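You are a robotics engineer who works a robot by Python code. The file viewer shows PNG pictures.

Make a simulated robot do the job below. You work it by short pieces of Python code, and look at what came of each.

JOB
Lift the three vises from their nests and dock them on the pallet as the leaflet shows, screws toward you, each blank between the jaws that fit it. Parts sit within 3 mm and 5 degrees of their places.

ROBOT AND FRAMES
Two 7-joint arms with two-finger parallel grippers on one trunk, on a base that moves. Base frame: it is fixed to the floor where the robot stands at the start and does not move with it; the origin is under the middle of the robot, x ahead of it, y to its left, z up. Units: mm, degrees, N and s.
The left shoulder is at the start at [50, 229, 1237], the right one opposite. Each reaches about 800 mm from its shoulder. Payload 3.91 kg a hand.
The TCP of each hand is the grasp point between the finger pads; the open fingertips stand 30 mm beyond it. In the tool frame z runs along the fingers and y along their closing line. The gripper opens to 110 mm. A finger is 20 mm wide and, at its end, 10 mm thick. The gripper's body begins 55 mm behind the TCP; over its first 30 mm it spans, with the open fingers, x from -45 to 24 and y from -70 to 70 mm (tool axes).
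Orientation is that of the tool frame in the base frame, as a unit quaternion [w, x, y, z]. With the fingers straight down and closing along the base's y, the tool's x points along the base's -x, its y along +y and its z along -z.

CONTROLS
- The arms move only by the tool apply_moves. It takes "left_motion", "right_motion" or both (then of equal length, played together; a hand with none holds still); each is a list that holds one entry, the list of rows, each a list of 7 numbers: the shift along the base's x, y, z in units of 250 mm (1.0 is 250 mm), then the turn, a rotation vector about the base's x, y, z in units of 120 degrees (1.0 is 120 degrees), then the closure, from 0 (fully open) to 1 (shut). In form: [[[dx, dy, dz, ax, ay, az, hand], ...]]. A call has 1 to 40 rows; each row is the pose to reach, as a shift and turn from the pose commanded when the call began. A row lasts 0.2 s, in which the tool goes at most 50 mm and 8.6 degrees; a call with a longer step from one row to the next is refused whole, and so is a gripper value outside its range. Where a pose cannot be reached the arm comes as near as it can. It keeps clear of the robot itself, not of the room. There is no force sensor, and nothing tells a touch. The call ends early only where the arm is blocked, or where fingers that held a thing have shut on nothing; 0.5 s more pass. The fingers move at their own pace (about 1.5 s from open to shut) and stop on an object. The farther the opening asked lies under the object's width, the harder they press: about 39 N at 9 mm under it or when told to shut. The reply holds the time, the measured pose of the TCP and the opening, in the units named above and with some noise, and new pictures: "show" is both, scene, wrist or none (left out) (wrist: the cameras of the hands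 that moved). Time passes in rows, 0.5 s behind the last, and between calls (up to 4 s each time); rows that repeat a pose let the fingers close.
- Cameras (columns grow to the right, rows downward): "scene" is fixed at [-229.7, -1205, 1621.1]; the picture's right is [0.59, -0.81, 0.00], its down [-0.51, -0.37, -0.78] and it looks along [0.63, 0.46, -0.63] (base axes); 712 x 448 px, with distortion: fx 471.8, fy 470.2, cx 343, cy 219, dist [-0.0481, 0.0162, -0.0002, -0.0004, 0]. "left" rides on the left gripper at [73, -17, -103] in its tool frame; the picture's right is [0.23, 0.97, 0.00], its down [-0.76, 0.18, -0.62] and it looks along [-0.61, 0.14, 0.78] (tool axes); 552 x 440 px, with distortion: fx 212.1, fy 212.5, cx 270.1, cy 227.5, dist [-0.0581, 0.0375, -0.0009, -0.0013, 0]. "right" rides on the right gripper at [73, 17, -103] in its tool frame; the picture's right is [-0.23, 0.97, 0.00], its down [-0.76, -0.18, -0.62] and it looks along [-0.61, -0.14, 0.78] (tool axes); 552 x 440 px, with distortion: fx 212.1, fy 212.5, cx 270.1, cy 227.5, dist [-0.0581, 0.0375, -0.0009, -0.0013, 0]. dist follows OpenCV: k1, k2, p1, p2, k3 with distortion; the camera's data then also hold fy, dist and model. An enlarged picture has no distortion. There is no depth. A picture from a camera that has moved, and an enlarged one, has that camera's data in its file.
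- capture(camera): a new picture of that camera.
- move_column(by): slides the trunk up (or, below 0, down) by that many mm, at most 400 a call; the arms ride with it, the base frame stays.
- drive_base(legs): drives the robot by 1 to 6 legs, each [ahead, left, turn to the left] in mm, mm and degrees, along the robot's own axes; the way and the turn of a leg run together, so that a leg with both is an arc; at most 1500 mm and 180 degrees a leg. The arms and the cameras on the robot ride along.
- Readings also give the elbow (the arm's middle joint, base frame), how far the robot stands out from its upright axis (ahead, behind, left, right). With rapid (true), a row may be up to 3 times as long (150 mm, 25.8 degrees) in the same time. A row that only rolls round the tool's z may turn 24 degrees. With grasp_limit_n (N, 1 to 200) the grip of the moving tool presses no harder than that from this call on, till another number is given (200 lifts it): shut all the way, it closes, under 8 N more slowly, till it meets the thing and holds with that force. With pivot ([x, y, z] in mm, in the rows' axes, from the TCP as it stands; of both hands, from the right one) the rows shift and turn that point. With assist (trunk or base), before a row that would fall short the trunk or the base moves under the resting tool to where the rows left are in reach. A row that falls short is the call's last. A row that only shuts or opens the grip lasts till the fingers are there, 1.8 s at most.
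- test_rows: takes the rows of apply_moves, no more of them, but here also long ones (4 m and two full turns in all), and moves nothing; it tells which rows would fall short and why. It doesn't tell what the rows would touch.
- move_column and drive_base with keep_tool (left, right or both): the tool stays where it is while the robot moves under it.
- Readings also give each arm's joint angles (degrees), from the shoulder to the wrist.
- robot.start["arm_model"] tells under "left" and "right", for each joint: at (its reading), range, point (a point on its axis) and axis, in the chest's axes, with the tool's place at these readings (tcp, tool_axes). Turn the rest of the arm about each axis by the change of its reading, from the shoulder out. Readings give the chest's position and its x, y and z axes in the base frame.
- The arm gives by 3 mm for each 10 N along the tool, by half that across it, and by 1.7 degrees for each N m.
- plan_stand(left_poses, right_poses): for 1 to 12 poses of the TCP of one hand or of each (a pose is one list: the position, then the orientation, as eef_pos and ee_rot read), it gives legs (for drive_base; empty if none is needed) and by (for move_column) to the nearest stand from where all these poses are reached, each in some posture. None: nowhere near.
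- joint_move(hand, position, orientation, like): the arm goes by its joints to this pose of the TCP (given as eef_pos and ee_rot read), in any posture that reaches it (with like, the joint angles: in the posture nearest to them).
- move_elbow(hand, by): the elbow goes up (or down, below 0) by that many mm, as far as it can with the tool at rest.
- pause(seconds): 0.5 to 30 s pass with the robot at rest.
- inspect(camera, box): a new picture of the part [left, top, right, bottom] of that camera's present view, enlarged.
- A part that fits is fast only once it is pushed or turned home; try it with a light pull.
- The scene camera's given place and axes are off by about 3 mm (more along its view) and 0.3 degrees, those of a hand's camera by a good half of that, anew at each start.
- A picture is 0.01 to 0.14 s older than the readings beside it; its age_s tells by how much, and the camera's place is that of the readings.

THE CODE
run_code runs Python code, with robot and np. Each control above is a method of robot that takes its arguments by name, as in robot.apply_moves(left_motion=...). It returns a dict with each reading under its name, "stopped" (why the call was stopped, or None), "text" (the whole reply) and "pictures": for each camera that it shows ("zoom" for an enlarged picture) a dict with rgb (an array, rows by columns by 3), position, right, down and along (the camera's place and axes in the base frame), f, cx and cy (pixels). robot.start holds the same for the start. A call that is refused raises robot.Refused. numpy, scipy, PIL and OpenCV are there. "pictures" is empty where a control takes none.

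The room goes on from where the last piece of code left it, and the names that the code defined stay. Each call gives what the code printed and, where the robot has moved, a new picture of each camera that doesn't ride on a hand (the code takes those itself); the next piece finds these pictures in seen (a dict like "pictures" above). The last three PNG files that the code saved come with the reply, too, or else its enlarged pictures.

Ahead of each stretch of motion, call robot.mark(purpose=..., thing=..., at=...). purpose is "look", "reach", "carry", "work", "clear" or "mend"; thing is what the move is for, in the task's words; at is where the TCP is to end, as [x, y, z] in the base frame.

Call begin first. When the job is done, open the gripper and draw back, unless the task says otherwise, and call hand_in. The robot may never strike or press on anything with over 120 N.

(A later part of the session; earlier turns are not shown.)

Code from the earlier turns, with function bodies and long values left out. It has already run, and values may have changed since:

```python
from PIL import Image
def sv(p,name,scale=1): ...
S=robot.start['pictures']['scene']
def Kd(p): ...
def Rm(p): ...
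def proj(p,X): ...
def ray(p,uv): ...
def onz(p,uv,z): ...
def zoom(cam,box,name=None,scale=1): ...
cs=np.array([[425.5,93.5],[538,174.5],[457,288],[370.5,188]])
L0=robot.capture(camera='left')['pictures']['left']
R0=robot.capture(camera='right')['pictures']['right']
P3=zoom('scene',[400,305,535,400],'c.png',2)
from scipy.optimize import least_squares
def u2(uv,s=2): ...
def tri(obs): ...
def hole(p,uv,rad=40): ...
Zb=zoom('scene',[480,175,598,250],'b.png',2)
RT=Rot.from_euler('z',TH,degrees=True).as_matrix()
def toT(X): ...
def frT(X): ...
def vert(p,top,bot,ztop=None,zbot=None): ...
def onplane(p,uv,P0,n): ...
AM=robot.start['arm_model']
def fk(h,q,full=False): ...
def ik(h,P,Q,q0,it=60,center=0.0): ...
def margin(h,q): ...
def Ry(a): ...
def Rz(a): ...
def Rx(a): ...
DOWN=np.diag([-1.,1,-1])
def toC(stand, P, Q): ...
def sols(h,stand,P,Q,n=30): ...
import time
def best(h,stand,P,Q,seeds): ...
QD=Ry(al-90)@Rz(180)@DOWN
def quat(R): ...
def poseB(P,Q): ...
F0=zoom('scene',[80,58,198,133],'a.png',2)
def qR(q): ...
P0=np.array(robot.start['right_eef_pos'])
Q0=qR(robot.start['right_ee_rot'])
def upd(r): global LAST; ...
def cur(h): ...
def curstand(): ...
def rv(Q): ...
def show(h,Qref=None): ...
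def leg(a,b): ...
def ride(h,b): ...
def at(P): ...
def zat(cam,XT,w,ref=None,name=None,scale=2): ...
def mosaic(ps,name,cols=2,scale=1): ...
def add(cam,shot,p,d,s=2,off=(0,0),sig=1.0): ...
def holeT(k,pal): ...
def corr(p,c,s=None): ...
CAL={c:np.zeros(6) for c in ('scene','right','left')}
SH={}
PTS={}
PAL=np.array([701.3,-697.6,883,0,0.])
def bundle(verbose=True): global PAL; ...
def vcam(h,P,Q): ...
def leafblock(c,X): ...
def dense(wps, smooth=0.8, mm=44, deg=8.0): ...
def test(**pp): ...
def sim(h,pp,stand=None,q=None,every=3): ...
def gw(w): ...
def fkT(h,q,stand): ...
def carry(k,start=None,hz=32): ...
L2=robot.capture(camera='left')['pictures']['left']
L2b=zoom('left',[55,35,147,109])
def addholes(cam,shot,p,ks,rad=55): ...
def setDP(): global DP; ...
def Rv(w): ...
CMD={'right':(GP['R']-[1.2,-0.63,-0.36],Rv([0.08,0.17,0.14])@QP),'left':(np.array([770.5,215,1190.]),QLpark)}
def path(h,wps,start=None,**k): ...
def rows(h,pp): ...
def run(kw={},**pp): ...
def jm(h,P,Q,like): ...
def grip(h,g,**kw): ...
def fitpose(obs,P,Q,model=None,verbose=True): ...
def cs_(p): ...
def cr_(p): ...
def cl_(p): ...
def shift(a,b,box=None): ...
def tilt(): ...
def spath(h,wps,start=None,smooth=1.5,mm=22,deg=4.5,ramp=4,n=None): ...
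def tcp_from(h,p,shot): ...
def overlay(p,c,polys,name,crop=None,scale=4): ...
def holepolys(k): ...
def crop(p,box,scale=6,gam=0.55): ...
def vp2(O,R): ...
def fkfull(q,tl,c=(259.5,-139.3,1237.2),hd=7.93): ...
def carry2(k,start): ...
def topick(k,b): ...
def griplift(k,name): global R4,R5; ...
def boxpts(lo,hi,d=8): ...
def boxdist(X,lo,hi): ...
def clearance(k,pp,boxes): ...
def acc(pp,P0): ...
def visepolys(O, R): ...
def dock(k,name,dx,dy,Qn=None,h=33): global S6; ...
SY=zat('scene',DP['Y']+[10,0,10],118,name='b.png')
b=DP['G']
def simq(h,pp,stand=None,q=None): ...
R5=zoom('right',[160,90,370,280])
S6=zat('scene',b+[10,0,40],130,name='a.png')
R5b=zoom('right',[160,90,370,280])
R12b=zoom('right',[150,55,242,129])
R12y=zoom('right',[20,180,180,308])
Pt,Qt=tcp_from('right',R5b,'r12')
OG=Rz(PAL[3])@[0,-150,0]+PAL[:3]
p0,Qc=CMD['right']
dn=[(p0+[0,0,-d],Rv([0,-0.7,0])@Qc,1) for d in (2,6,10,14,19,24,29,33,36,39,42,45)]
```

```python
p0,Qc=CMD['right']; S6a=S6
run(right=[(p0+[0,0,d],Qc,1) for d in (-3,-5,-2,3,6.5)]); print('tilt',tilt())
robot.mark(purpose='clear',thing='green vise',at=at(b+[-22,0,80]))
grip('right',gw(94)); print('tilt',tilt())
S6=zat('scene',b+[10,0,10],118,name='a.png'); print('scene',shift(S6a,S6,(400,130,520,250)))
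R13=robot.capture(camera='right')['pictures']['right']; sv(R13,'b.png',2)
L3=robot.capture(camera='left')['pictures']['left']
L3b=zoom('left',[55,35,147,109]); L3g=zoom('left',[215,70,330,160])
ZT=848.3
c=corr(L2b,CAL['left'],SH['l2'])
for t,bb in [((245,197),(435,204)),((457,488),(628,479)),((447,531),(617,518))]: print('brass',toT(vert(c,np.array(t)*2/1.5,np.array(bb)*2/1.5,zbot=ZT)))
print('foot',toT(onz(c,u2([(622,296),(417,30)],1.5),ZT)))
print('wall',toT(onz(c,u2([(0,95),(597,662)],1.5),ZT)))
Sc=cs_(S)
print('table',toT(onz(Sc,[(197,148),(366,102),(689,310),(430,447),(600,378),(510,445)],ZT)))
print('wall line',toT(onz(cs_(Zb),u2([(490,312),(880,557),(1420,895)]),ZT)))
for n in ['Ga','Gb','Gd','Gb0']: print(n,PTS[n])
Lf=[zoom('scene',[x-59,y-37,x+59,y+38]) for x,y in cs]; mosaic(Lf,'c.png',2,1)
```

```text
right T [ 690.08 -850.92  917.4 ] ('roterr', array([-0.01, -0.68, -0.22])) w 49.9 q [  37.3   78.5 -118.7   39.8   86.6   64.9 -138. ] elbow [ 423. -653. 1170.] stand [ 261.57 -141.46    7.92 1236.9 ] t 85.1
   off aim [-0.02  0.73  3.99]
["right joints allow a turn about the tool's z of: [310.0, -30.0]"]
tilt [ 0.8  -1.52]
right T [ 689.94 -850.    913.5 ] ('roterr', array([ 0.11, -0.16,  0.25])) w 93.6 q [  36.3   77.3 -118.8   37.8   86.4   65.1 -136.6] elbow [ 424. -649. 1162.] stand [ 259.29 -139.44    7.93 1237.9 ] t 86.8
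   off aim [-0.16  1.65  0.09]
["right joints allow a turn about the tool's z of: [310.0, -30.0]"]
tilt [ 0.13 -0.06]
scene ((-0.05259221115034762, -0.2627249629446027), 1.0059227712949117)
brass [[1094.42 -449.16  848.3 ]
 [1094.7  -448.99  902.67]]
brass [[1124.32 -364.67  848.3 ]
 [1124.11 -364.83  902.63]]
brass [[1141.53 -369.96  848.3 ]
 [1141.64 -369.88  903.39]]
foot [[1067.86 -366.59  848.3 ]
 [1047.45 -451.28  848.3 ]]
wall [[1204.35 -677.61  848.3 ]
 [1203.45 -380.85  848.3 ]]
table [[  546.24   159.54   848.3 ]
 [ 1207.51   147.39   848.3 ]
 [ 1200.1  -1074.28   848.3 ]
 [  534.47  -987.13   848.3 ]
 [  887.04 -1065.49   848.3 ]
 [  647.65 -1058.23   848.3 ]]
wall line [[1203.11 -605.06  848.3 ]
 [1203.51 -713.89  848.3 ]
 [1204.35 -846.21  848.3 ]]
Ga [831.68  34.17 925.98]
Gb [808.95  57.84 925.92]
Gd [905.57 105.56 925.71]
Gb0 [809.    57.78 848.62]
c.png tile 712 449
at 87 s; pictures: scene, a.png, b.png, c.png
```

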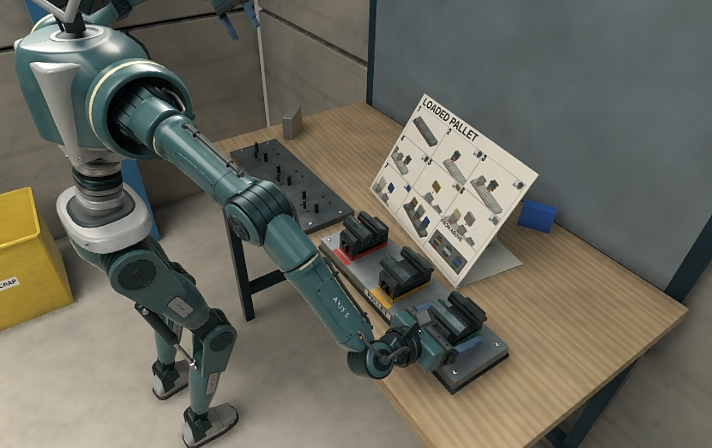

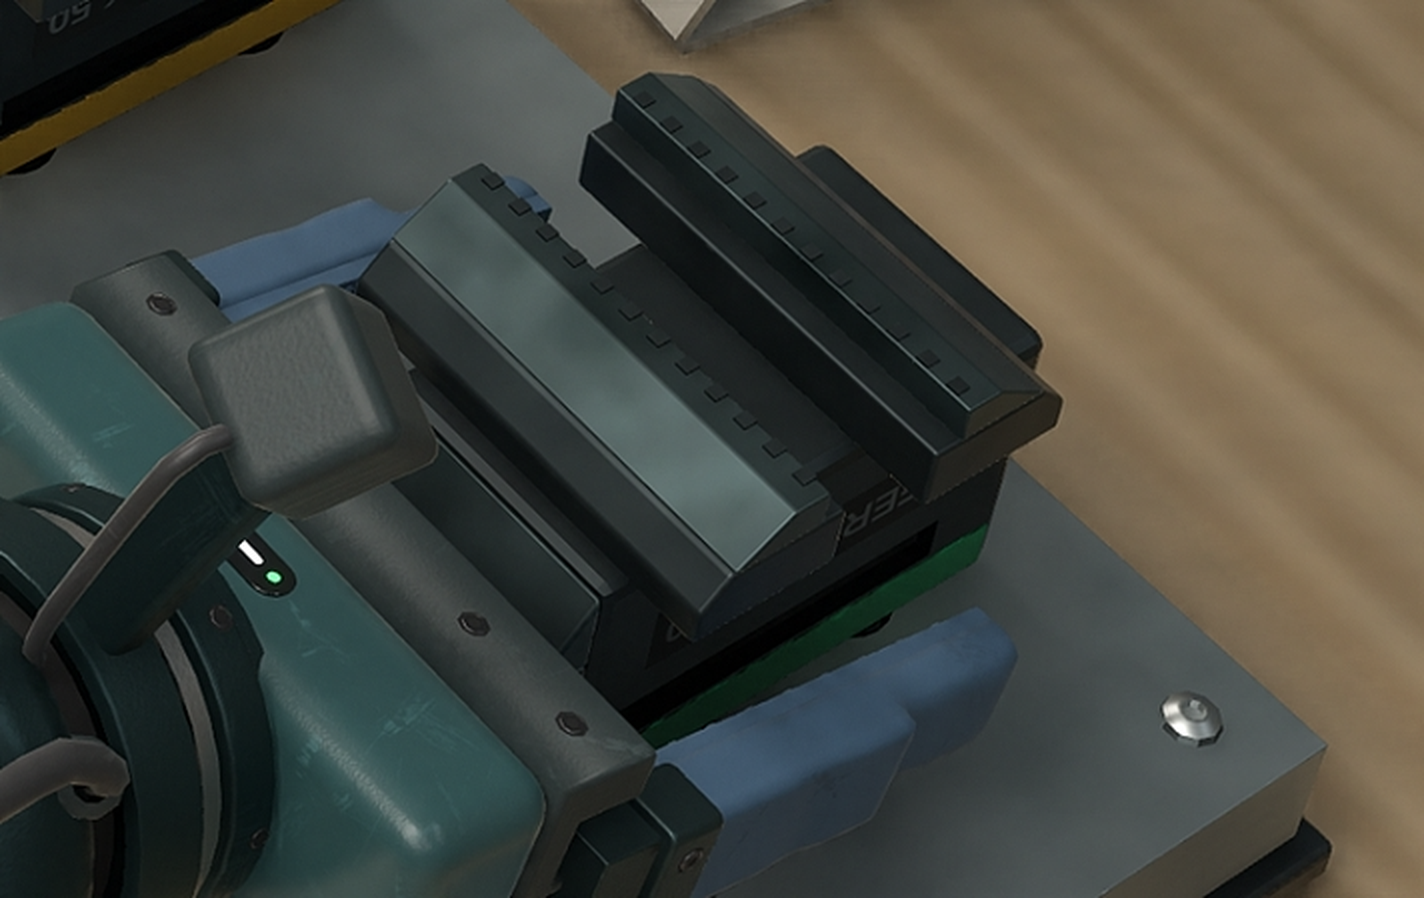

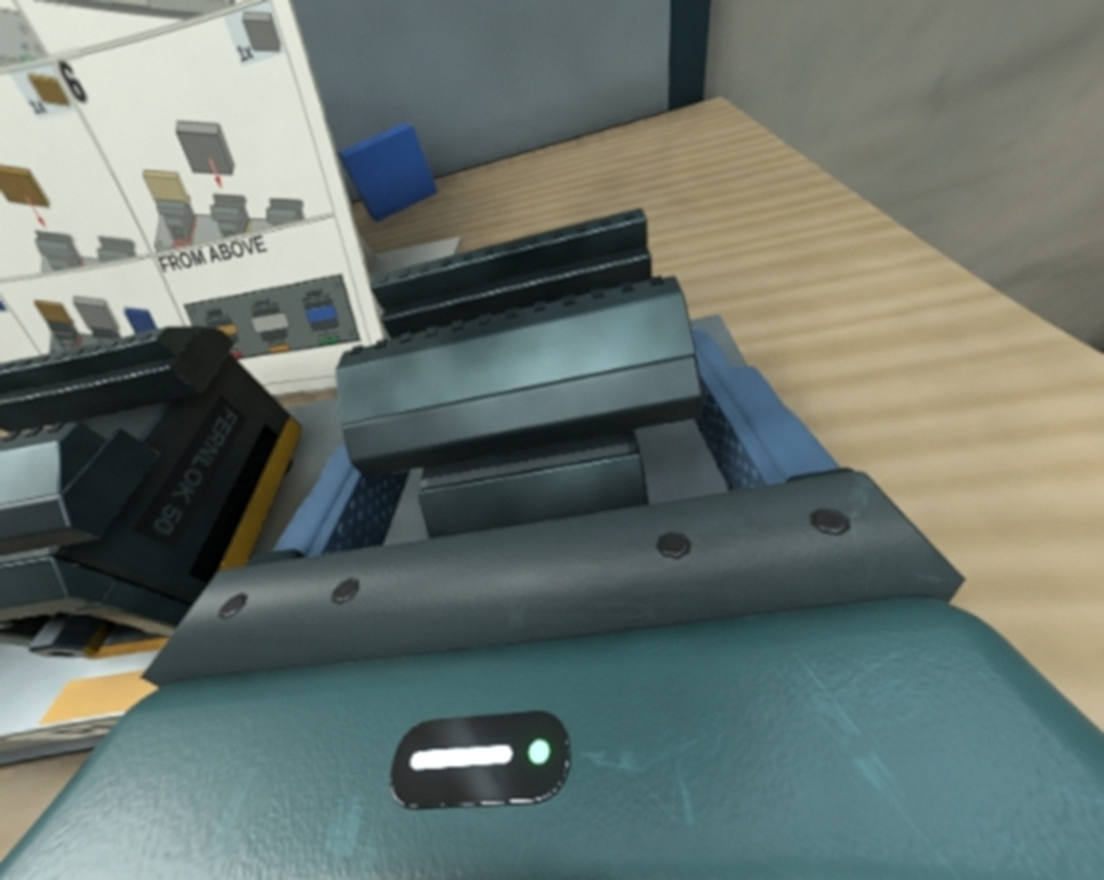

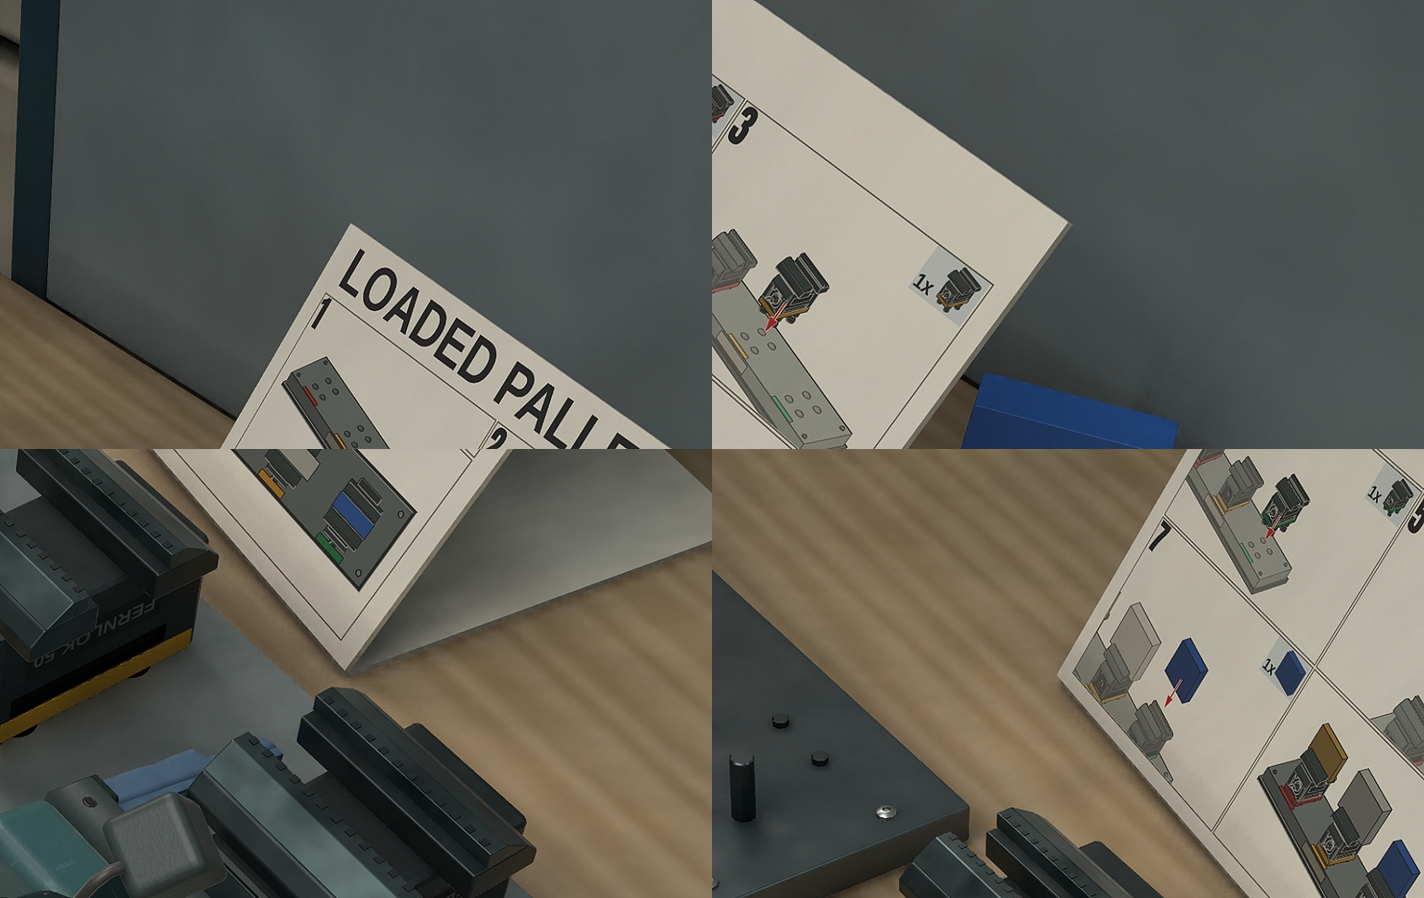

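```python
Snow=robot.capture(camera='scene')['pictures']['scene']
Image.fromarray(np.hstack([crop(S,(0,130,190,448),4,0.8),crop(Snow,(40,130,240,448),4,0.8)])).save('a.png')
# leaflet as a rectangle
px=[(351,224),(1068-712,221),(345,669-449),(1058-712,678-449)]
def lc(x):
    e=np.array([np.cos(x[2]),np.sin(x[2]),0]); f=np.array([-e[1]*np.sin(x[3]),e[0]*np.sin(x[3]),np.cos(x[3])]); A=np.array([x[0],x[1],852.])
    return [A+x[5]*f,A+x[5]*f+x[4]*e,A+x[4]*e,A]
r=least_squares(lambda x:np.concatenate([proj(cs_(p),frT(X))[0]-uv for p,X,uv in zip(Lf,lc(x),px)]),[882,-330,-1.72,0.52,420,300],x_scale=[1,1,.01,.01,1,1])
LEAFC=np.array(lc(r.x)); print(LEAFC,r.fun,np.degrees(r.x[2:4]),r.x[4:])
print('strut',toT(onz(cs_(Zb),u2([(207,821)]),851)),toT(vert(cs_(Zb),(203,697),(207,821),zbot=851)))
print('left wall',toT(onz(L0,u2([(622,527),(832,342),(920,262),(470,447),(765,296),(715,345),(800,155)]),0)))
print('left wall',toT(onz(L2,u2([(878,535),(640,315),(1100,460)]),0)))
print('left end',toT(onz(L2,u2([(493,452),(845,2),(650,255)]),ZT)))
# hand body in tool axes, from the first picture
cF=cs_(F0)
for yv in (-57,-60,-63):
    X=onplane(cF,u2([(648,250),(888,162),(914,277),(683,363)]),P0+Q0@[0,yv,0],Q0[:,1]); print(yv,((X-P0)@Q0).round(1).tolist())
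cR=cr_(R0); X=onplane(cR,u2([(143,678),(965,579),(220,571),(866,473)]),P0+Q0@[24,0,0],Q0[:,0]); print(((X-P0)@Q0).round(1))
zoom('scene',[250,200,470,400],'b.png',2)
```

```text
[[1025.72 -357.37 1113.27]
 [ 964.87 -770.96 1113.27]
 [ 816.27 -749.09  852.  ]
 [ 877.12 -335.51  852.  ]] [ 0.53  0.17 -0.48 -0.24  0.46  0.37 -0.47 -0.3 ] [-98.37  29.89] [418.04 301.37]
strut [[1007.71 -695.98  851.  ]] [[1007.71 -695.98  851.  ]
 [1003.68 -689.85  882.5 ]]
left wall [[1238.24 1163.82    0.  ]
 [ 197.96 1151.68    0.  ]
 [ -80.6  1138.95    0.  ]
 [1221.68  396.25    0.  ]
 [ 228.95  852.05    0.  ]
 [ 421.1   846.91    0.  ]
 [ -39.58  638.3     0.  ]]
left wall [[1216.37 1146.28    0.  ]
 [1243.44  144.1     0.  ]
 [ 765.76 1135.9     0.  ]]
left end [[1194.74  161.77  848.3 ]
 [ 637.8   161.2   848.3 ]
 [ 822.73  162.71  848.3 ]]
-57 [[23.1, -57.0, -75.1], [-22.4, -57.0, -75.4], [-21.8, -57.0, -56.0], [22.6, -57.0, -56.0]]
-60 [[24.8, -60.0, -76.3], [-20.5, -60.0, -76.7], [-20.0, -60.0, -57.3], [24.3, -60.0, -57.4]]
-63 [[26.5, -63.0, -77.6], [-18.7, -63.0, -77.9], [-18.1, -63.0, -58.7], [26.0, -63.0, -58.7]]
[[ 24.  -52.8 -74.2]
 [ 24.   53.5 -74.1]
 [ 24.  -53.2 -55.9]
 [ 24.   53.5 -56.5]]
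at 87 s; pictures: a.png, b.png
```

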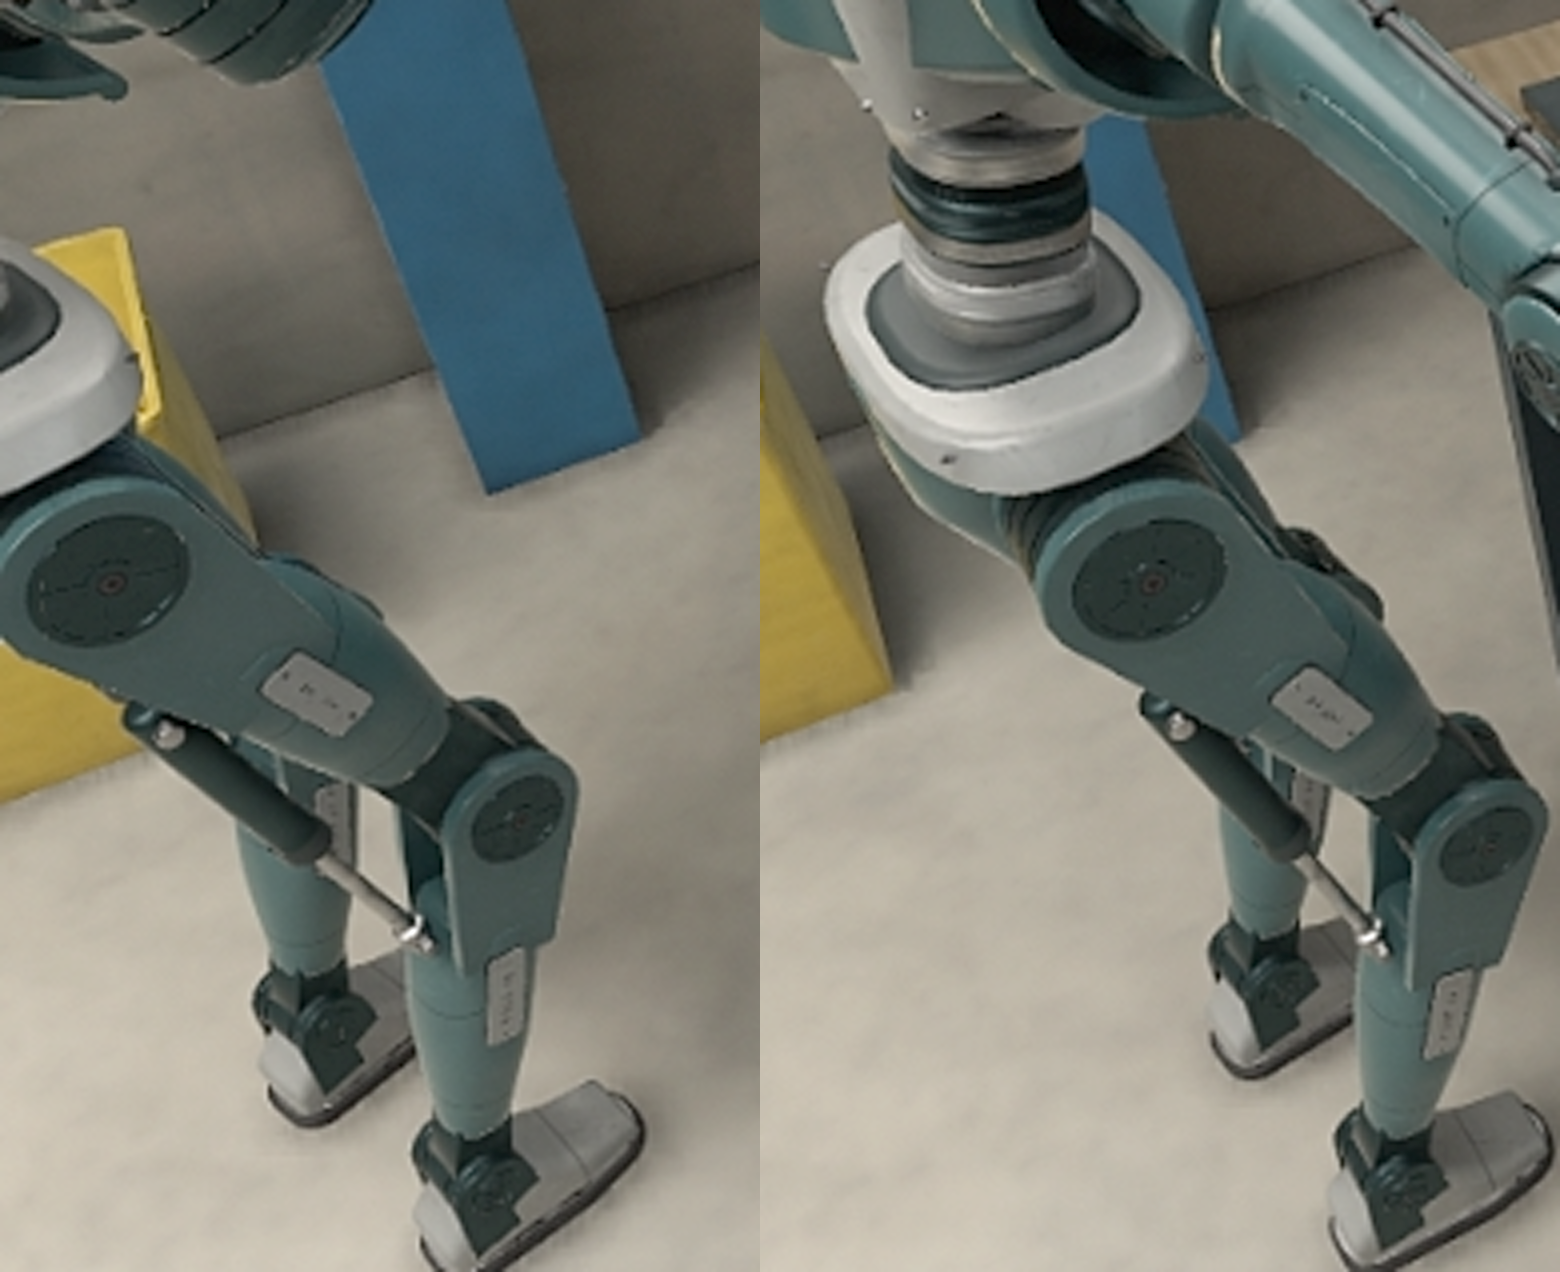

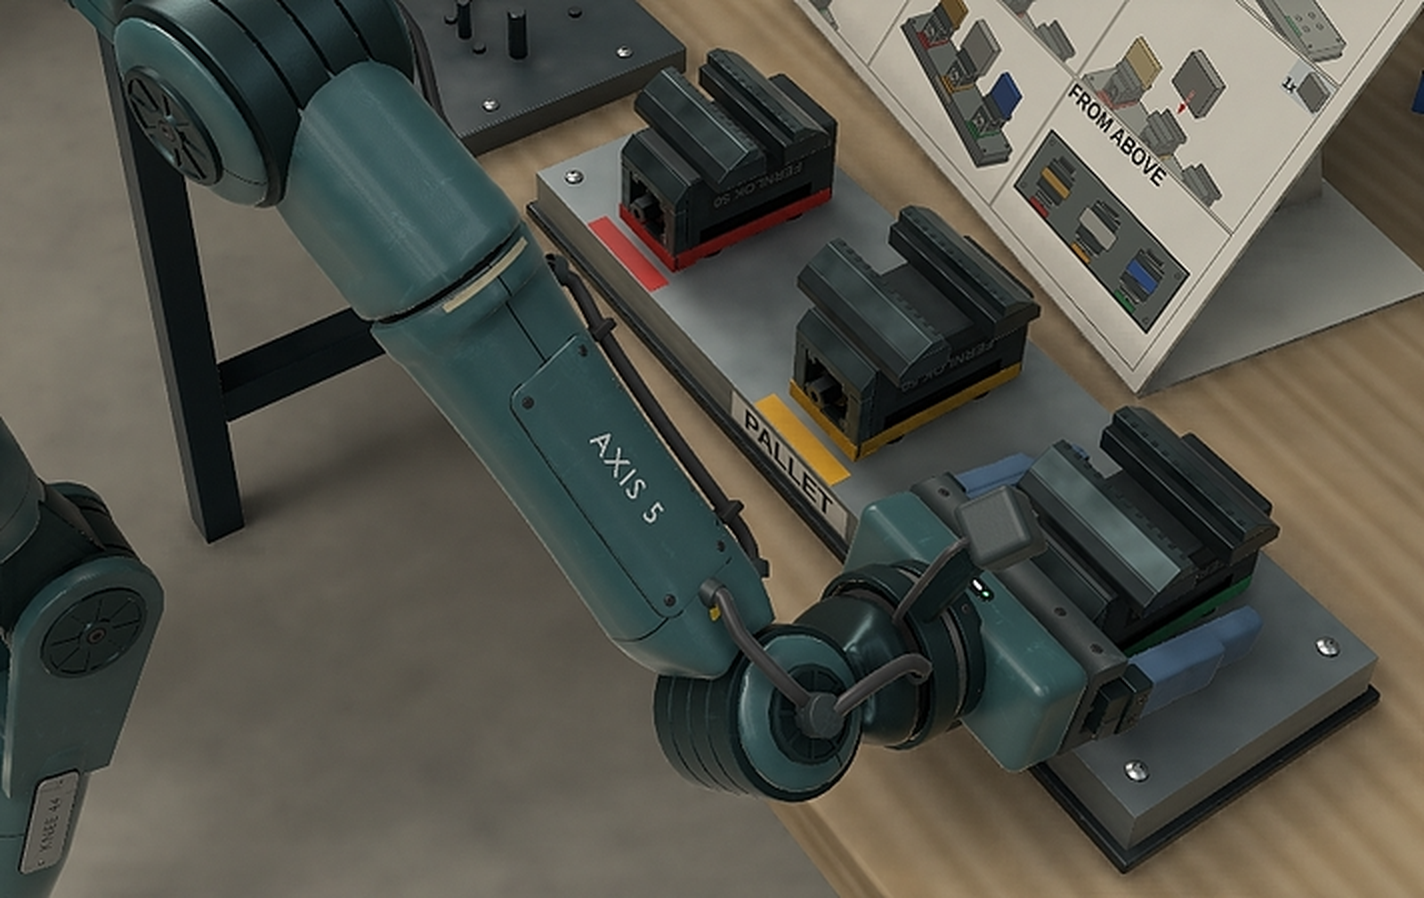

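```python
def inrobot(p,st):
    o=dict(p); R=Rz(st[2]).T@RT.T
    o.update(position=Rz(st[2]).T@(toT(p['position'])-[st[0],st[1],0]),right=R@p['right'],down=R@p['down'],along=R@p['along']); return o
ca=inrobot(Sc,(0,0,21)); cb=inrobot(Sc,(259.5,-139.3,7.93))
for nm,x,y in [('hip',(112,582),(1151,581)),('knee',(520,822),(1490,847)),('pelvis front',(130,357),(1198,355)),('plate',(318,697),(1320,707))]:
    print(nm,*tri([(ca,u2(x,4)+[0,130]),(cb,u2(np.array(y)-[760,0],4)+[40,130])]))
print('feet',onz(cb,u2(np.array([(1553,1140),(1500,1205),(1345,1262),(1240,1078)])-[760,0],4)+[40,130],5))
print('knee front/hip front',onplane(cb,u2(np.array([(1548,830),(1255,540),(1430,720),(1130,478)])-[760,0],4)+[40,130],np.array([0,-160,0]),np.array([0,1.,0])))
print('pelvis',onz(cb,u2(np.array([(1208,370),(1150,455),(1020,494),(900,440),(828,310)])-[760,0],4)+[40,130],860))
print('crossbar',toT(onplane(Sc,[(249,285),(289,268),(250,293),(218,180),(232,196)],frT([0,110,0]),RT[:,1])))
print('table edge',toT(vert(cs_(zoom('scene',[170,125,288,200],'a.png',2)),(325,280),(330,330),ztop=ZT)))
zoom('left',[260,0,460,200],'b.png',2)
```

```text
hip [ -48.87 -168.4   840.13] [0.27 0.27]
knee [ 102.56 -174.22  462.47] [0.69 0.69]
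pelvis front [ 32.15 -96.41 922.42] [0.05 0.05]
plate [  23.12 -155.31  664.06] [0.41 0.41]
feet [[  99.29 -149.54    5.  ]
 [  31.17 -172.16    5.  ]
 [ -97.32 -130.44    5.  ]
 [ -91.45   92.9     5.  ]]
knee front/hip front [[ 155.6  -160.    423.69]
 [  15.48 -160.    826.32]
 [  89.53 -160.    604.35]
 [ -38.74 -160.    909.18]]
pelvis [[  50.81  -30.05  860.  ]
 [ -10.51  -85.88  860.  ]
 [ -84.04  -69.11  860.  ]
 [-123.81   29.23  860.  ]
 [-119.21  200.45  860.  ]]
crossbar [[623.58 110.   205.25]
 [808.25 110.   204.29]
 [621.85 110.   158.  ]
 [580.48 110.   738.7 ]
 [618.33 110.   657.63]]
table edge [[544.11 159.41 848.3 ]
 [542.64 159.76 832.93]]
at 87 s; pictures: a.png, b.png
```

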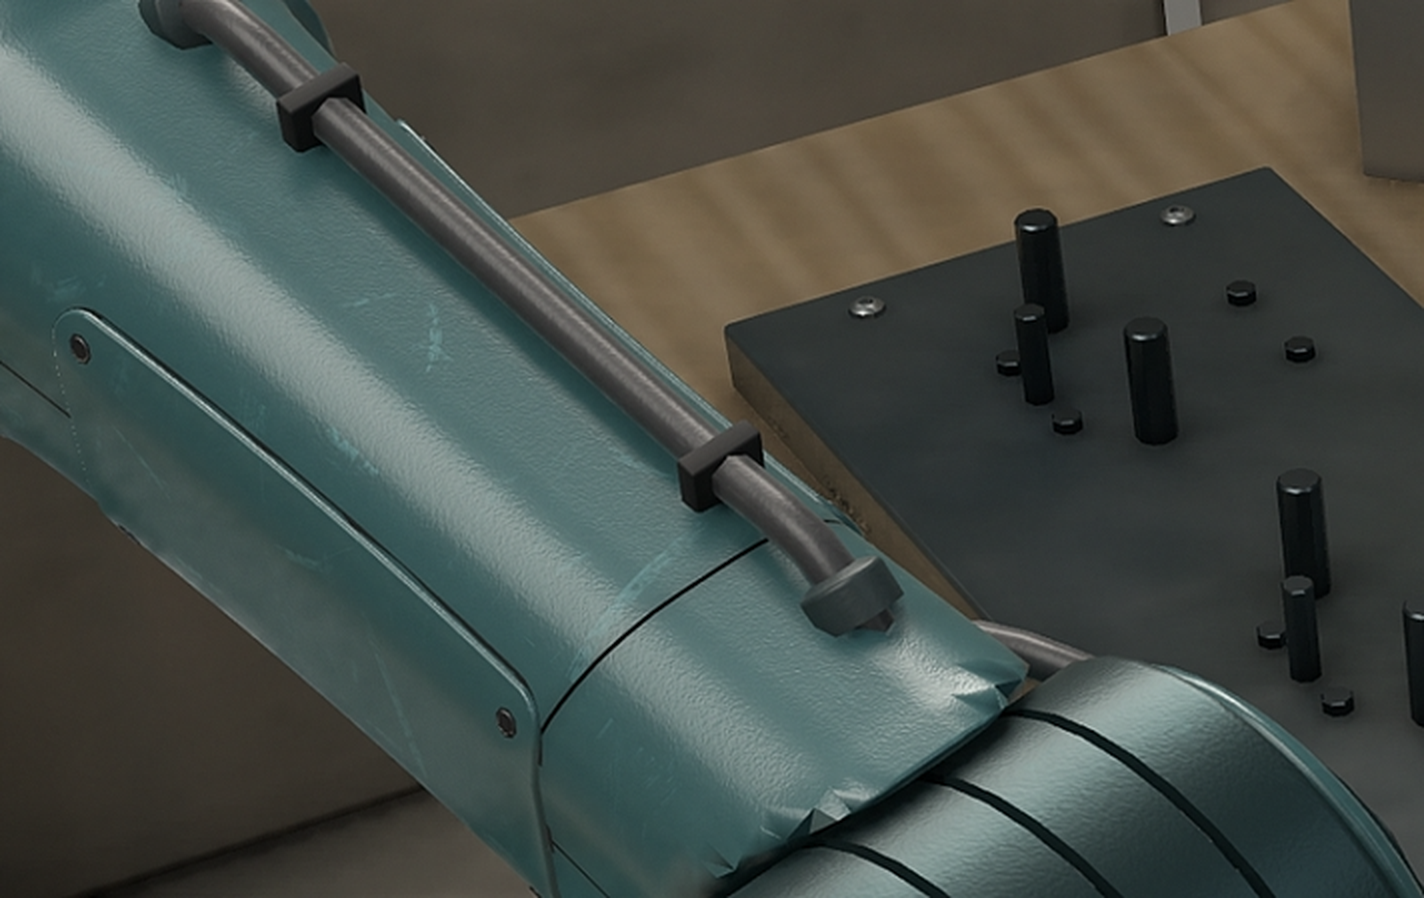

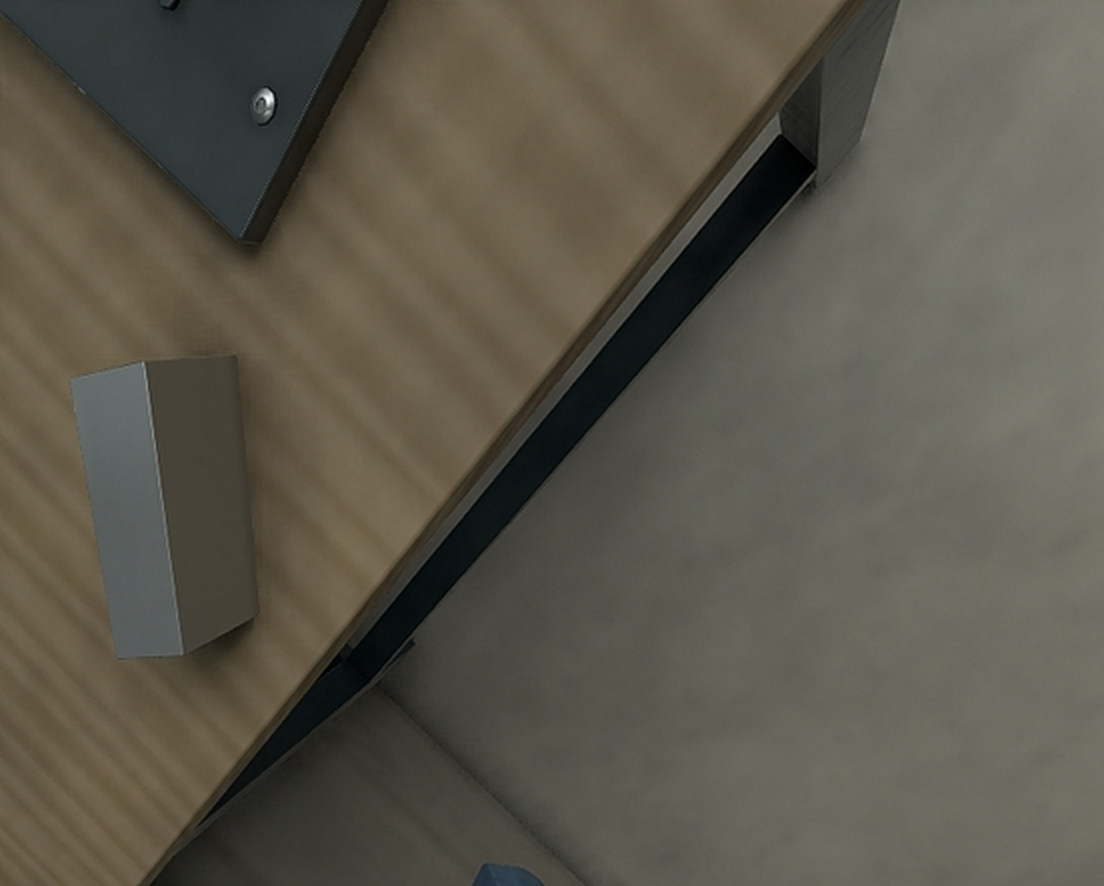

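```python
def rectdist(X,A,e1,e2):
    l1=np.linalg.norm(e1); l2=np.linalg.norm(e2); a=e1/l1; b=e2/l2; D=X-A
    return np.linalg.norm(D-np.clip(D@a,0,l1)[:,None]*a-np.clip(D@b,0,l2)[:,None]*b,axis=1)
def handpts(h,w):
    s=1 if h=='right' else -1; o=[]
    for x in (-10,10):
        for sy in (-1,1):
            o+=[(x,sy*(w/2+10),30,0),(x,sy*w/2,30,0),(x,sy*(w/2+15),5,0),(x,sy*(w/2+16),-25,0),(x*1.2,sy*(w/2+16),-55,0)]
    for x in (-24,24):
        for y in (-54,-18,18,54):
            for z in (-55,-80,-105): o.append((x,y,z,0))
    for y in (-30,30):
        for z in (-55,-105): o.append((-45,y,z,0))
    o+=[(79,17*s,-112,25),(60,17*s,-135,22),(0,0,-125,44),(0,0,-155,44),(0,0,-190,60)]
    return np.array(o,float)
def armpts(h,q,stand,w):
    P,Q,pts=fkT(h,q,stand); H=handpts(h,w); X=[H[:,:3]@Q.T+P]; r=[H[:,3]]
    t=np.linspace(0,1,8)[:,None]
    X+=[pts[1]+(pts[3]-pts[1])*t,pts[3]+(pts[5]-pts[3])*t]; r+=[[80,70,55,55,55,55,58,66],[66,56,54,54,54,54,54,54]]
    return np.vstack(X),np.concatenate(r)
EXTRA={'vises':((647,-893,880),(755,-513,956)),'nest':((630,-410,848),(755,50,900)),'grey':((808,34,848),(906,130,926))}
def clear(X,r):
    d={'wall':1202-X[:,0]-r,'leaf':rectdist(X,LEAFC[3],LEAFC[2]-LEAFC[3],LEAFC[0]-LEAFC[3])-r-3,
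       'strut':rectdist(X,np.array([1047,-451,850.]),np.array([-39,-245,0.]),np.array([-50,8,235.]))-r-3,
       'table':boxdist(X,(535,-1068,800),(1205,162,851))-r}
    for k,bx in EXTRA.items(): d[k]=boxdist(X,*bx)-r
    return {k:float(v.min()) for k,v in d.items()}
HIP=np.array([(x,s*y,840) for s in (-1,1) for x,y in [(50,0),(50,50),(50,100),(42,135),(35,170),(-10,172),(-50,172),(-90,172),(-130,170),(-200,110),(-210,50),(-210,0)]]+[(x,s*y,z) for s in (-1,1) for x,y,z in [(160,175,450),(160,110,450),(160,50,450),(100,178,450),(40,175,450),(115,170,100),(115,50,100),(-100,170,100),(70,170,760)]],float)
FURN=[((535,-1068,790),(1205,162,850)),((578,100,0),(628,150,800)),((1130,100,0),(1205,150,800)),((578,100,150),(1205,150,210)),((575,-1050,0),(625,-995,800)),((1130,-1055,0),(1205,-1000,800)),((575,-1055,150),(1205,-995,210))]
def bodyclear(st):
    X=HIP@Rz(st[2]).T+[st[0],st[1],0]
    T=np.array([(50,229,0),(50,-229,0),(-220,100,0),(-220,-100,0)])@Rz(st[2]).T+[st[0],st[1],0]
    return min(min(boxdist(X,*b).min() for b in FURN),(1202-T[:,0]-90).min())
def fmt(d): return {k:round(v) for k,v in d.items() if v<120}
BR=np.array([1118,-409.6,903.]); BL=np.array([1142.5,-697.5,912.5])
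def evalgrasp(h,st,P,Q,w,n=10):
    best=None; rg=np.array(AM[h]['range']); rs=np.random.RandomState(1)
    W=toC(st,np.array(P)-190*Q[:,2],Q)[0]-[50,229 if h=='left' else -229,0]
    if np.linalg.norm(W)>598: return None
    s=1 if h=='left' else -1
    for j3 in (-140,-115,-90,-65,-40,-10):
      for j5,j6 in ((-90,70),):
        for j7 in (-100,60):
            q,e=ik(h,*toC(st,P,Q),[75,np.degrees(np.arctan2(s*W[1],W[0]))+15,j3,45,j5,j6,j7],it=30)
            if e<0.5 and margin(h,q)>4:
                c=clear(*armpts(h,q,st,w)); c.pop('table'); m=min(c.values())
                if best is None or m>best[0]: best=(m,q,c,np.linalg.norm(W))
    return best
t=time.time(); out=[]
for tl in (0,10,20,30):
  for side in (0,10):
    Q=Rz(-109.4)@Rx(side)@Ry(-tl)@DOWN; P=BR+[0,0,-5]-8*Q[:,2]*[1,1,0]
    for h,st in [('left',(850,320,-110,1237)),('left',(820,340,-120,1237)),('left',(850,280,-100,1237)),('left',(850,255,-90,1237)),('left',(850,360,-135,1237)),('right',(340,-100,60,1237)),('right',(340,-30,60,1237)),('left',(340,-330,-60,1237))]:
        b_=evalgrasp(h,st,P,Q,40)
        if b_: print(tl,side,Q[:,2],h,st,'body',round(bodyclear(st)),'reach',round(b_[3]),fmt(b_[2]),b_[1].round())
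print(time.time()-t)
```

```text
0 0 [ 0.  0. -1.] left (340, -330, -60, 1237) body 30 reach 594 {'wall': 24, 'leaf': -32, 'strut': 36} [  82.   59. -120.   35.  -60.   66.  102.]
0 10 [ 0.16 -0.06 -0.98] right (340, -100, 60, 1237) body 30 reach 589 {'wall': 36, 'leaf': -40, 'strut': 25} [-41.  95. -39.  38. -12.  46. -90.]
0 10 [ 0.16 -0.06 -0.98] left (340, -330, -60, 1237) body 30 reach 561 {'wall': 36, 'leaf': -45, 'strut': 35} [  88.   67. -124.   54.  -73.   52.  114.]
10 0 [-0.06 -0.16 -0.98] left (850, 320, -110, 1237) body 45 reach 597 {'wall': 7, 'leaf': 46, 'strut': 53} [  57.   35.  -24.   32. -139.   78.  163.]
10 0 [-0.06 -0.16 -0.98] left (820, 340, -120, 1237) body 44 reach 595 {'wall': 13, 'leaf': 46, 'strut': 53} [  47.   45.   -2.   34. -146.   81.  155.]
10 0 [-0.06 -0.16 -0.98] left (850, 280, -100, 1237) body 22 reach 591 {'wall': -5, 'leaf': 46, 'strut': 53} [  57.   24.  -25.   37. -144.   81.  165.]
10 0 [-0.06 -0.16 -0.98] left (850, 360, -135, 1237) body 36 reach 581 {'wall': 6, 'leaf': 46, 'strut': 53} [  84.   77. -125.   44.  -55.   52.  162.]
10 0 [-0.06 -0.16 -0.98] left (340, -330, -60, 1237) body 30 reach 598 {'wall': 13, 'leaf': -25, 'strut': 53} [ 55.  59. -53.  31. -94.  77.  96.]
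10 10 [ 0.1  -0.22 -0.97] right (340, -100, 60, 1237) body 30 reach 589 {'wall': 28, 'leaf': -46, 'strut': 44} [ 20.  91. -78.  38. -53.  52. -69.]
10 10 [ 0.1  -0.22 -0.97] left (340, -330, -60, 1237) body 30 reach 566 {'wall': 32, 'leaf': -18, 'strut': 44} [ 44.  69. -52.  52. -91.  64. 106.]
20 0 [-0.11 -0.32 -0.94] left (850, 320, -110, 1237) body 45 reach 571 {'wall': -36, 'leaf': 58, 'strut': 51} [  93.   46. -141.   49.  -46.   37.  167.]
20 0 [-0.11 -0.32 -0.94] left (820, 340, -120, 1237) body 44 reach 571 {'wall': -17, 'leaf': 58, 'strut': 51} [  90.   64. -133.   49.  -52.   39.  163.]
20 0 [-0.11 -0.32 -0.94] left (850, 280, -100, 1237) body 22 reach 565 {'wall': 2, 'leaf': 58, 'strut': 51} [  46.   20.   -2.   52. -158.   80.  160.]
20 0 [-0.11 -0.32 -0.94] left (850, 255, -90, 1237) body 33 reach 577 {'wall': -16, 'leaf': 58, 'strut': 51} [  52.   15.  -21.   46. -149.   76.  164.]
20 0 [-0.11 -0.32 -0.94] left (850, 360, -135, 1237) body 36 reach 558 {'wall': -28, 'leaf': 58, 'strut': 51} [  87.   85. -125.   56.  -61.   40.  166.]
20 10 [ 0.04 -0.38 -0.93] left (850, 320, -110, 1237) body 45 reach 558 {'wall': 4, 'leaf': 33, 'strut': 52} [  40.   31.   -4.   56. -159.   77.  165.]
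20 10 [ 0.04 -0.38 -0.93] left (850, 280, -100, 1237) body 22 reach 552 {'wall': -61, 'leaf': 33, 'strut': 52} [  90.   38. -129.   58.  -84.   40. -166.]
20 10 [ 0.04 -0.38 -0.93] right (340, -100, 60, 1237) body 30 reach 594 {'wall': 19, 'leaf': -22, 'strut': 52} [  80.   85. -141.   35.  -61.   57.  -61.]
20 10 [ 0.04 -0.38 -0.93] left (340, -330, -60, 1237) body 30 reach 576 {'wall': 28, 'leaf': 7, 'strut': 52} [ 41.  69. -49.  47. -78.  62.  94.]
30 0 [-0.17 -0.47 -0.87] left (820, 340, -120, 1237) body 44 reach 551 {'wall': -9, 'leaf': 78, 'strut': 49} [  28.   35.   29.   59. -152.   75.  149.]
30 0 [-0.17 -0.47 -0.87] left (850, 255, -90, 1237) body 33 reach 554 {'wall': -9, 'leaf': 78, 'strut': 49} [  43.   10.   -3.   57. -159.   73.  157.]
30 0 [-0.17 -0.47 -0.87] left (850, 360, -135, 1237) body 36 reach 539 {'wall': -50, 'leaf': 78, 'strut': 49} [ 32.  90. -71.  64. -62.  26. 166.]
30 10 [-0.02 -0.52 -0.85] left (850, 320, -110, 1237) body 45 reach 537 {'wall': -64, 'leaf': 59, 'strut': 50} [  94.   52. -138.   65.  -90.   24. -158.]
30 10 [-0.02 -0.52 -0.85] left (820, 340, -120, 1237) body 44 reach 535 {'wall': 19, 'leaf': 59, 'strut': 50} [  24.   34.   26.   65. -159.   71.  152.]
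30 10 [-0.02 -0.52 -0.85] left (850, 280, -100, 1237) body 22 reach 531 {'wall': -75, 'leaf': 59, 'strut': 50} [  95.   40. -138.   67.  -94.   25. -152.]
30 10 [-0.02 -0.52 -0.85] left (850, 255, -90, 1237) body 33 reach 543 {'wall': -75, 'leaf': 59, 'strut': 50} [  92.   28. -134.   62.  -91.   26. -156.]
30 10 [-0.02 -0.52 -0.85] left (850, 360, -135, 1237) body 36 reach 522 {'wall': -48, 'leaf': 59, 'strut': 50} [ -9.  92. -31.  70.  87. -24.  13.]
30 10 [-0.02 -0.52 -0.85] left (340, -330, -60, 1237) body 30 reach 589 {'wall': 19, 'leaf': 27, 'strut': 50} [ 61.  71. -91.  39. -39.  58.  76.]
3.3280210494995117
at 87 s; pictures: none, as the robot has not moved
```

```python
def frontstand(h,hd,vs,z,m=38):
    sh=Rz(hd)@[50,229 if h=='left' else -229,0]; st=[300,vs-sh[1],hd,z]
    for _ in range(4): st[0]+=bodyclear(st)-m
    return tuple(np.round(st))
def Qbr(dl,tl,flip=0): return Rz(-109.4+dl)@Ry(-tl)@Rz(180*flip)@DOWN
t=time.time(); out=[]
for dl,tl in ((20,40),(25,50),(30,45),(30,55),(35,50)):
    Q=Qbr(dl,tl); P=BR+[0,0,-18]-8*Q[:,2]
    for h,hd in (('right',35),('right',55),('left',-35),('left',-55)):
        o=[]
        for vs in (-280,-200,-130):
          for z in (1237,1150):
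            st=frontstand(h,hd,vs,z); b_=evalgrasp(h,st,P,Q,80)
            if b_ and b_[3]<590: o.append((b_[0],st,b_))
        for z in (1237,1150):
            oo=[x for x in o if x[1][3]==z]
            if oo:
                m,st,b_=max(oo,key=lambda x:x[0]-0.1*x[2][3]); print(dl,tl,h,np.array(st),'reach',round(b_[3]),fmt(b_[2]),b_[1].round())
print(time.time()-t)
```

```text
20 40 right [ 332. -110.   55. 1150.] reach 585 {'wall': 25, 'leaf': 2, 'strut': 29} [  97.   79. -135.   41.  -99.   78.  -68.]
20 40 left [ 332. -370.  -55. 1150.] reach 580 {'wall': 25, 'leaf': 50, 'strut': 29} [ 44.  72. -43.  45. -62.  69. 103.]
25 50 right [ 332.  -40.   55. 1150.] reach 586 {'wall': 29, 'leaf': 33, 'strut': 29} [  68.   84. -103.   41. -115.   75.  -71.]
25 50 left [ 332. -370.  -55. 1150.] reach 572 {'wall': 29, 'leaf': 69, 'strut': 29} [ 51.  78. -70.  49. -30.  56.  94.]
30 45 right [ 356.  -41.   35. 1150.] reach 582 {'wall': 29, 'leaf': 49, 'strut': 29, 'nest': 49} [ 55.  27.  48.  43. -66. -76.  65.]
30 45 right [ 332. -110.   55. 1237.] reach 588 {'wall': 29, 'leaf': 24, 'strut': 29} [  76.   72. -139.   39.  -90.   61.  -64.]
30 45 right [ 332.  -40.   55. 1150.] reach 576 {'wall': 29, 'leaf': 21, 'strut': 29} [  96.   89. -130.   47. -113.   71.  -75.]
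30 45 left [ 356. -439.  -35. 1150.] reach 578 {'wall': 29, 'leaf': 46, 'strut': 29, 'nest': 61} [ 49.  46. -21.  46. -94.  74. 112.]
30 45 left [ 332. -370.  -55. 1237.] reach 584 {'wall': 29, 'leaf': 51, 'strut': 29} [ 38.  69. -57.  42. -38.  51.  95.]
30 45 left [ 332. -370.  -55. 1150.] reach 558 {'wall': 29, 'leaf': 60, 'strut': 29} [ 34.  78. -44.  56. -50.  54. 110.]
30 55 right [ 356.  -41.   35. 1150.] reach 582 {'wall': 29, 'leaf': 29, 'strut': 30} [  91.   54. -141.   43. -107.   74.  -64.]
30 55 right [ 332.  -40.   55. 1150.] reach 573 {'wall': 29, 'leaf': 32, 'strut': 30} [  44.   87.  -78.   48. -125.   75.  -68.]
30 55 left [ 356. -439.  -35. 1150.] reach 581 {'wall': 29, 'leaf': 69, 'strut': 30, 'nest': 87} [ 53.  54. -48.  44. -57.  62. 101.]
30 55 left [ 332. -370.  -55. 1150.] reach 562 {'wall': 29, 'leaf': 72, 'strut': 30, 'nest': 48} [ 12.  60.  11.  54. -77.  67. 109.]
35 50 right [ 356.  -41.   35. 1150.] reach 569 {'wall': 30, 'leaf': 61, 'strut': 30, 'nest': 36} [ 55.  20.  58.  50. -77. -67.  59.]
35 50 right [ 332.  -40.   55. 1237.] reach 590 {'wall': 30, 'leaf': 42, 'strut': 30} [  70.   75. -140.   38.  -93.   52.  -66.]
35 50 right [ 332.  -40.   55. 1150.] reach 563 {'wall': 30, 'leaf': 22, 'strut': 30} [  36.   91.  -72.   54. -120.   70.  -70.]
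35 50 left [ 356. -439.  -35. 1150.] reach 566 {'wall': 30, 'leaf': 53, 'strut': 30, 'nest': 43} [ 42.  47. -17.  52. -90.  68. 116.]
35 50 left [ 332. -370.  -55. 1237.] reach 575 {'wall': 30, 'leaf': 59, 'strut': 30} [ 26.  70. -44.  47. -36.  45.  95.]
35 50 left [ 332. -370.  -55. 1150.] reach 547 {'wall': 30, 'leaf': 51, 'strut': 30} [ -58.  112.   -1.   61. -148.  -43. -110.]
3.0618538856506348
at 87 s; pictures: none, as the robot has not moved
```

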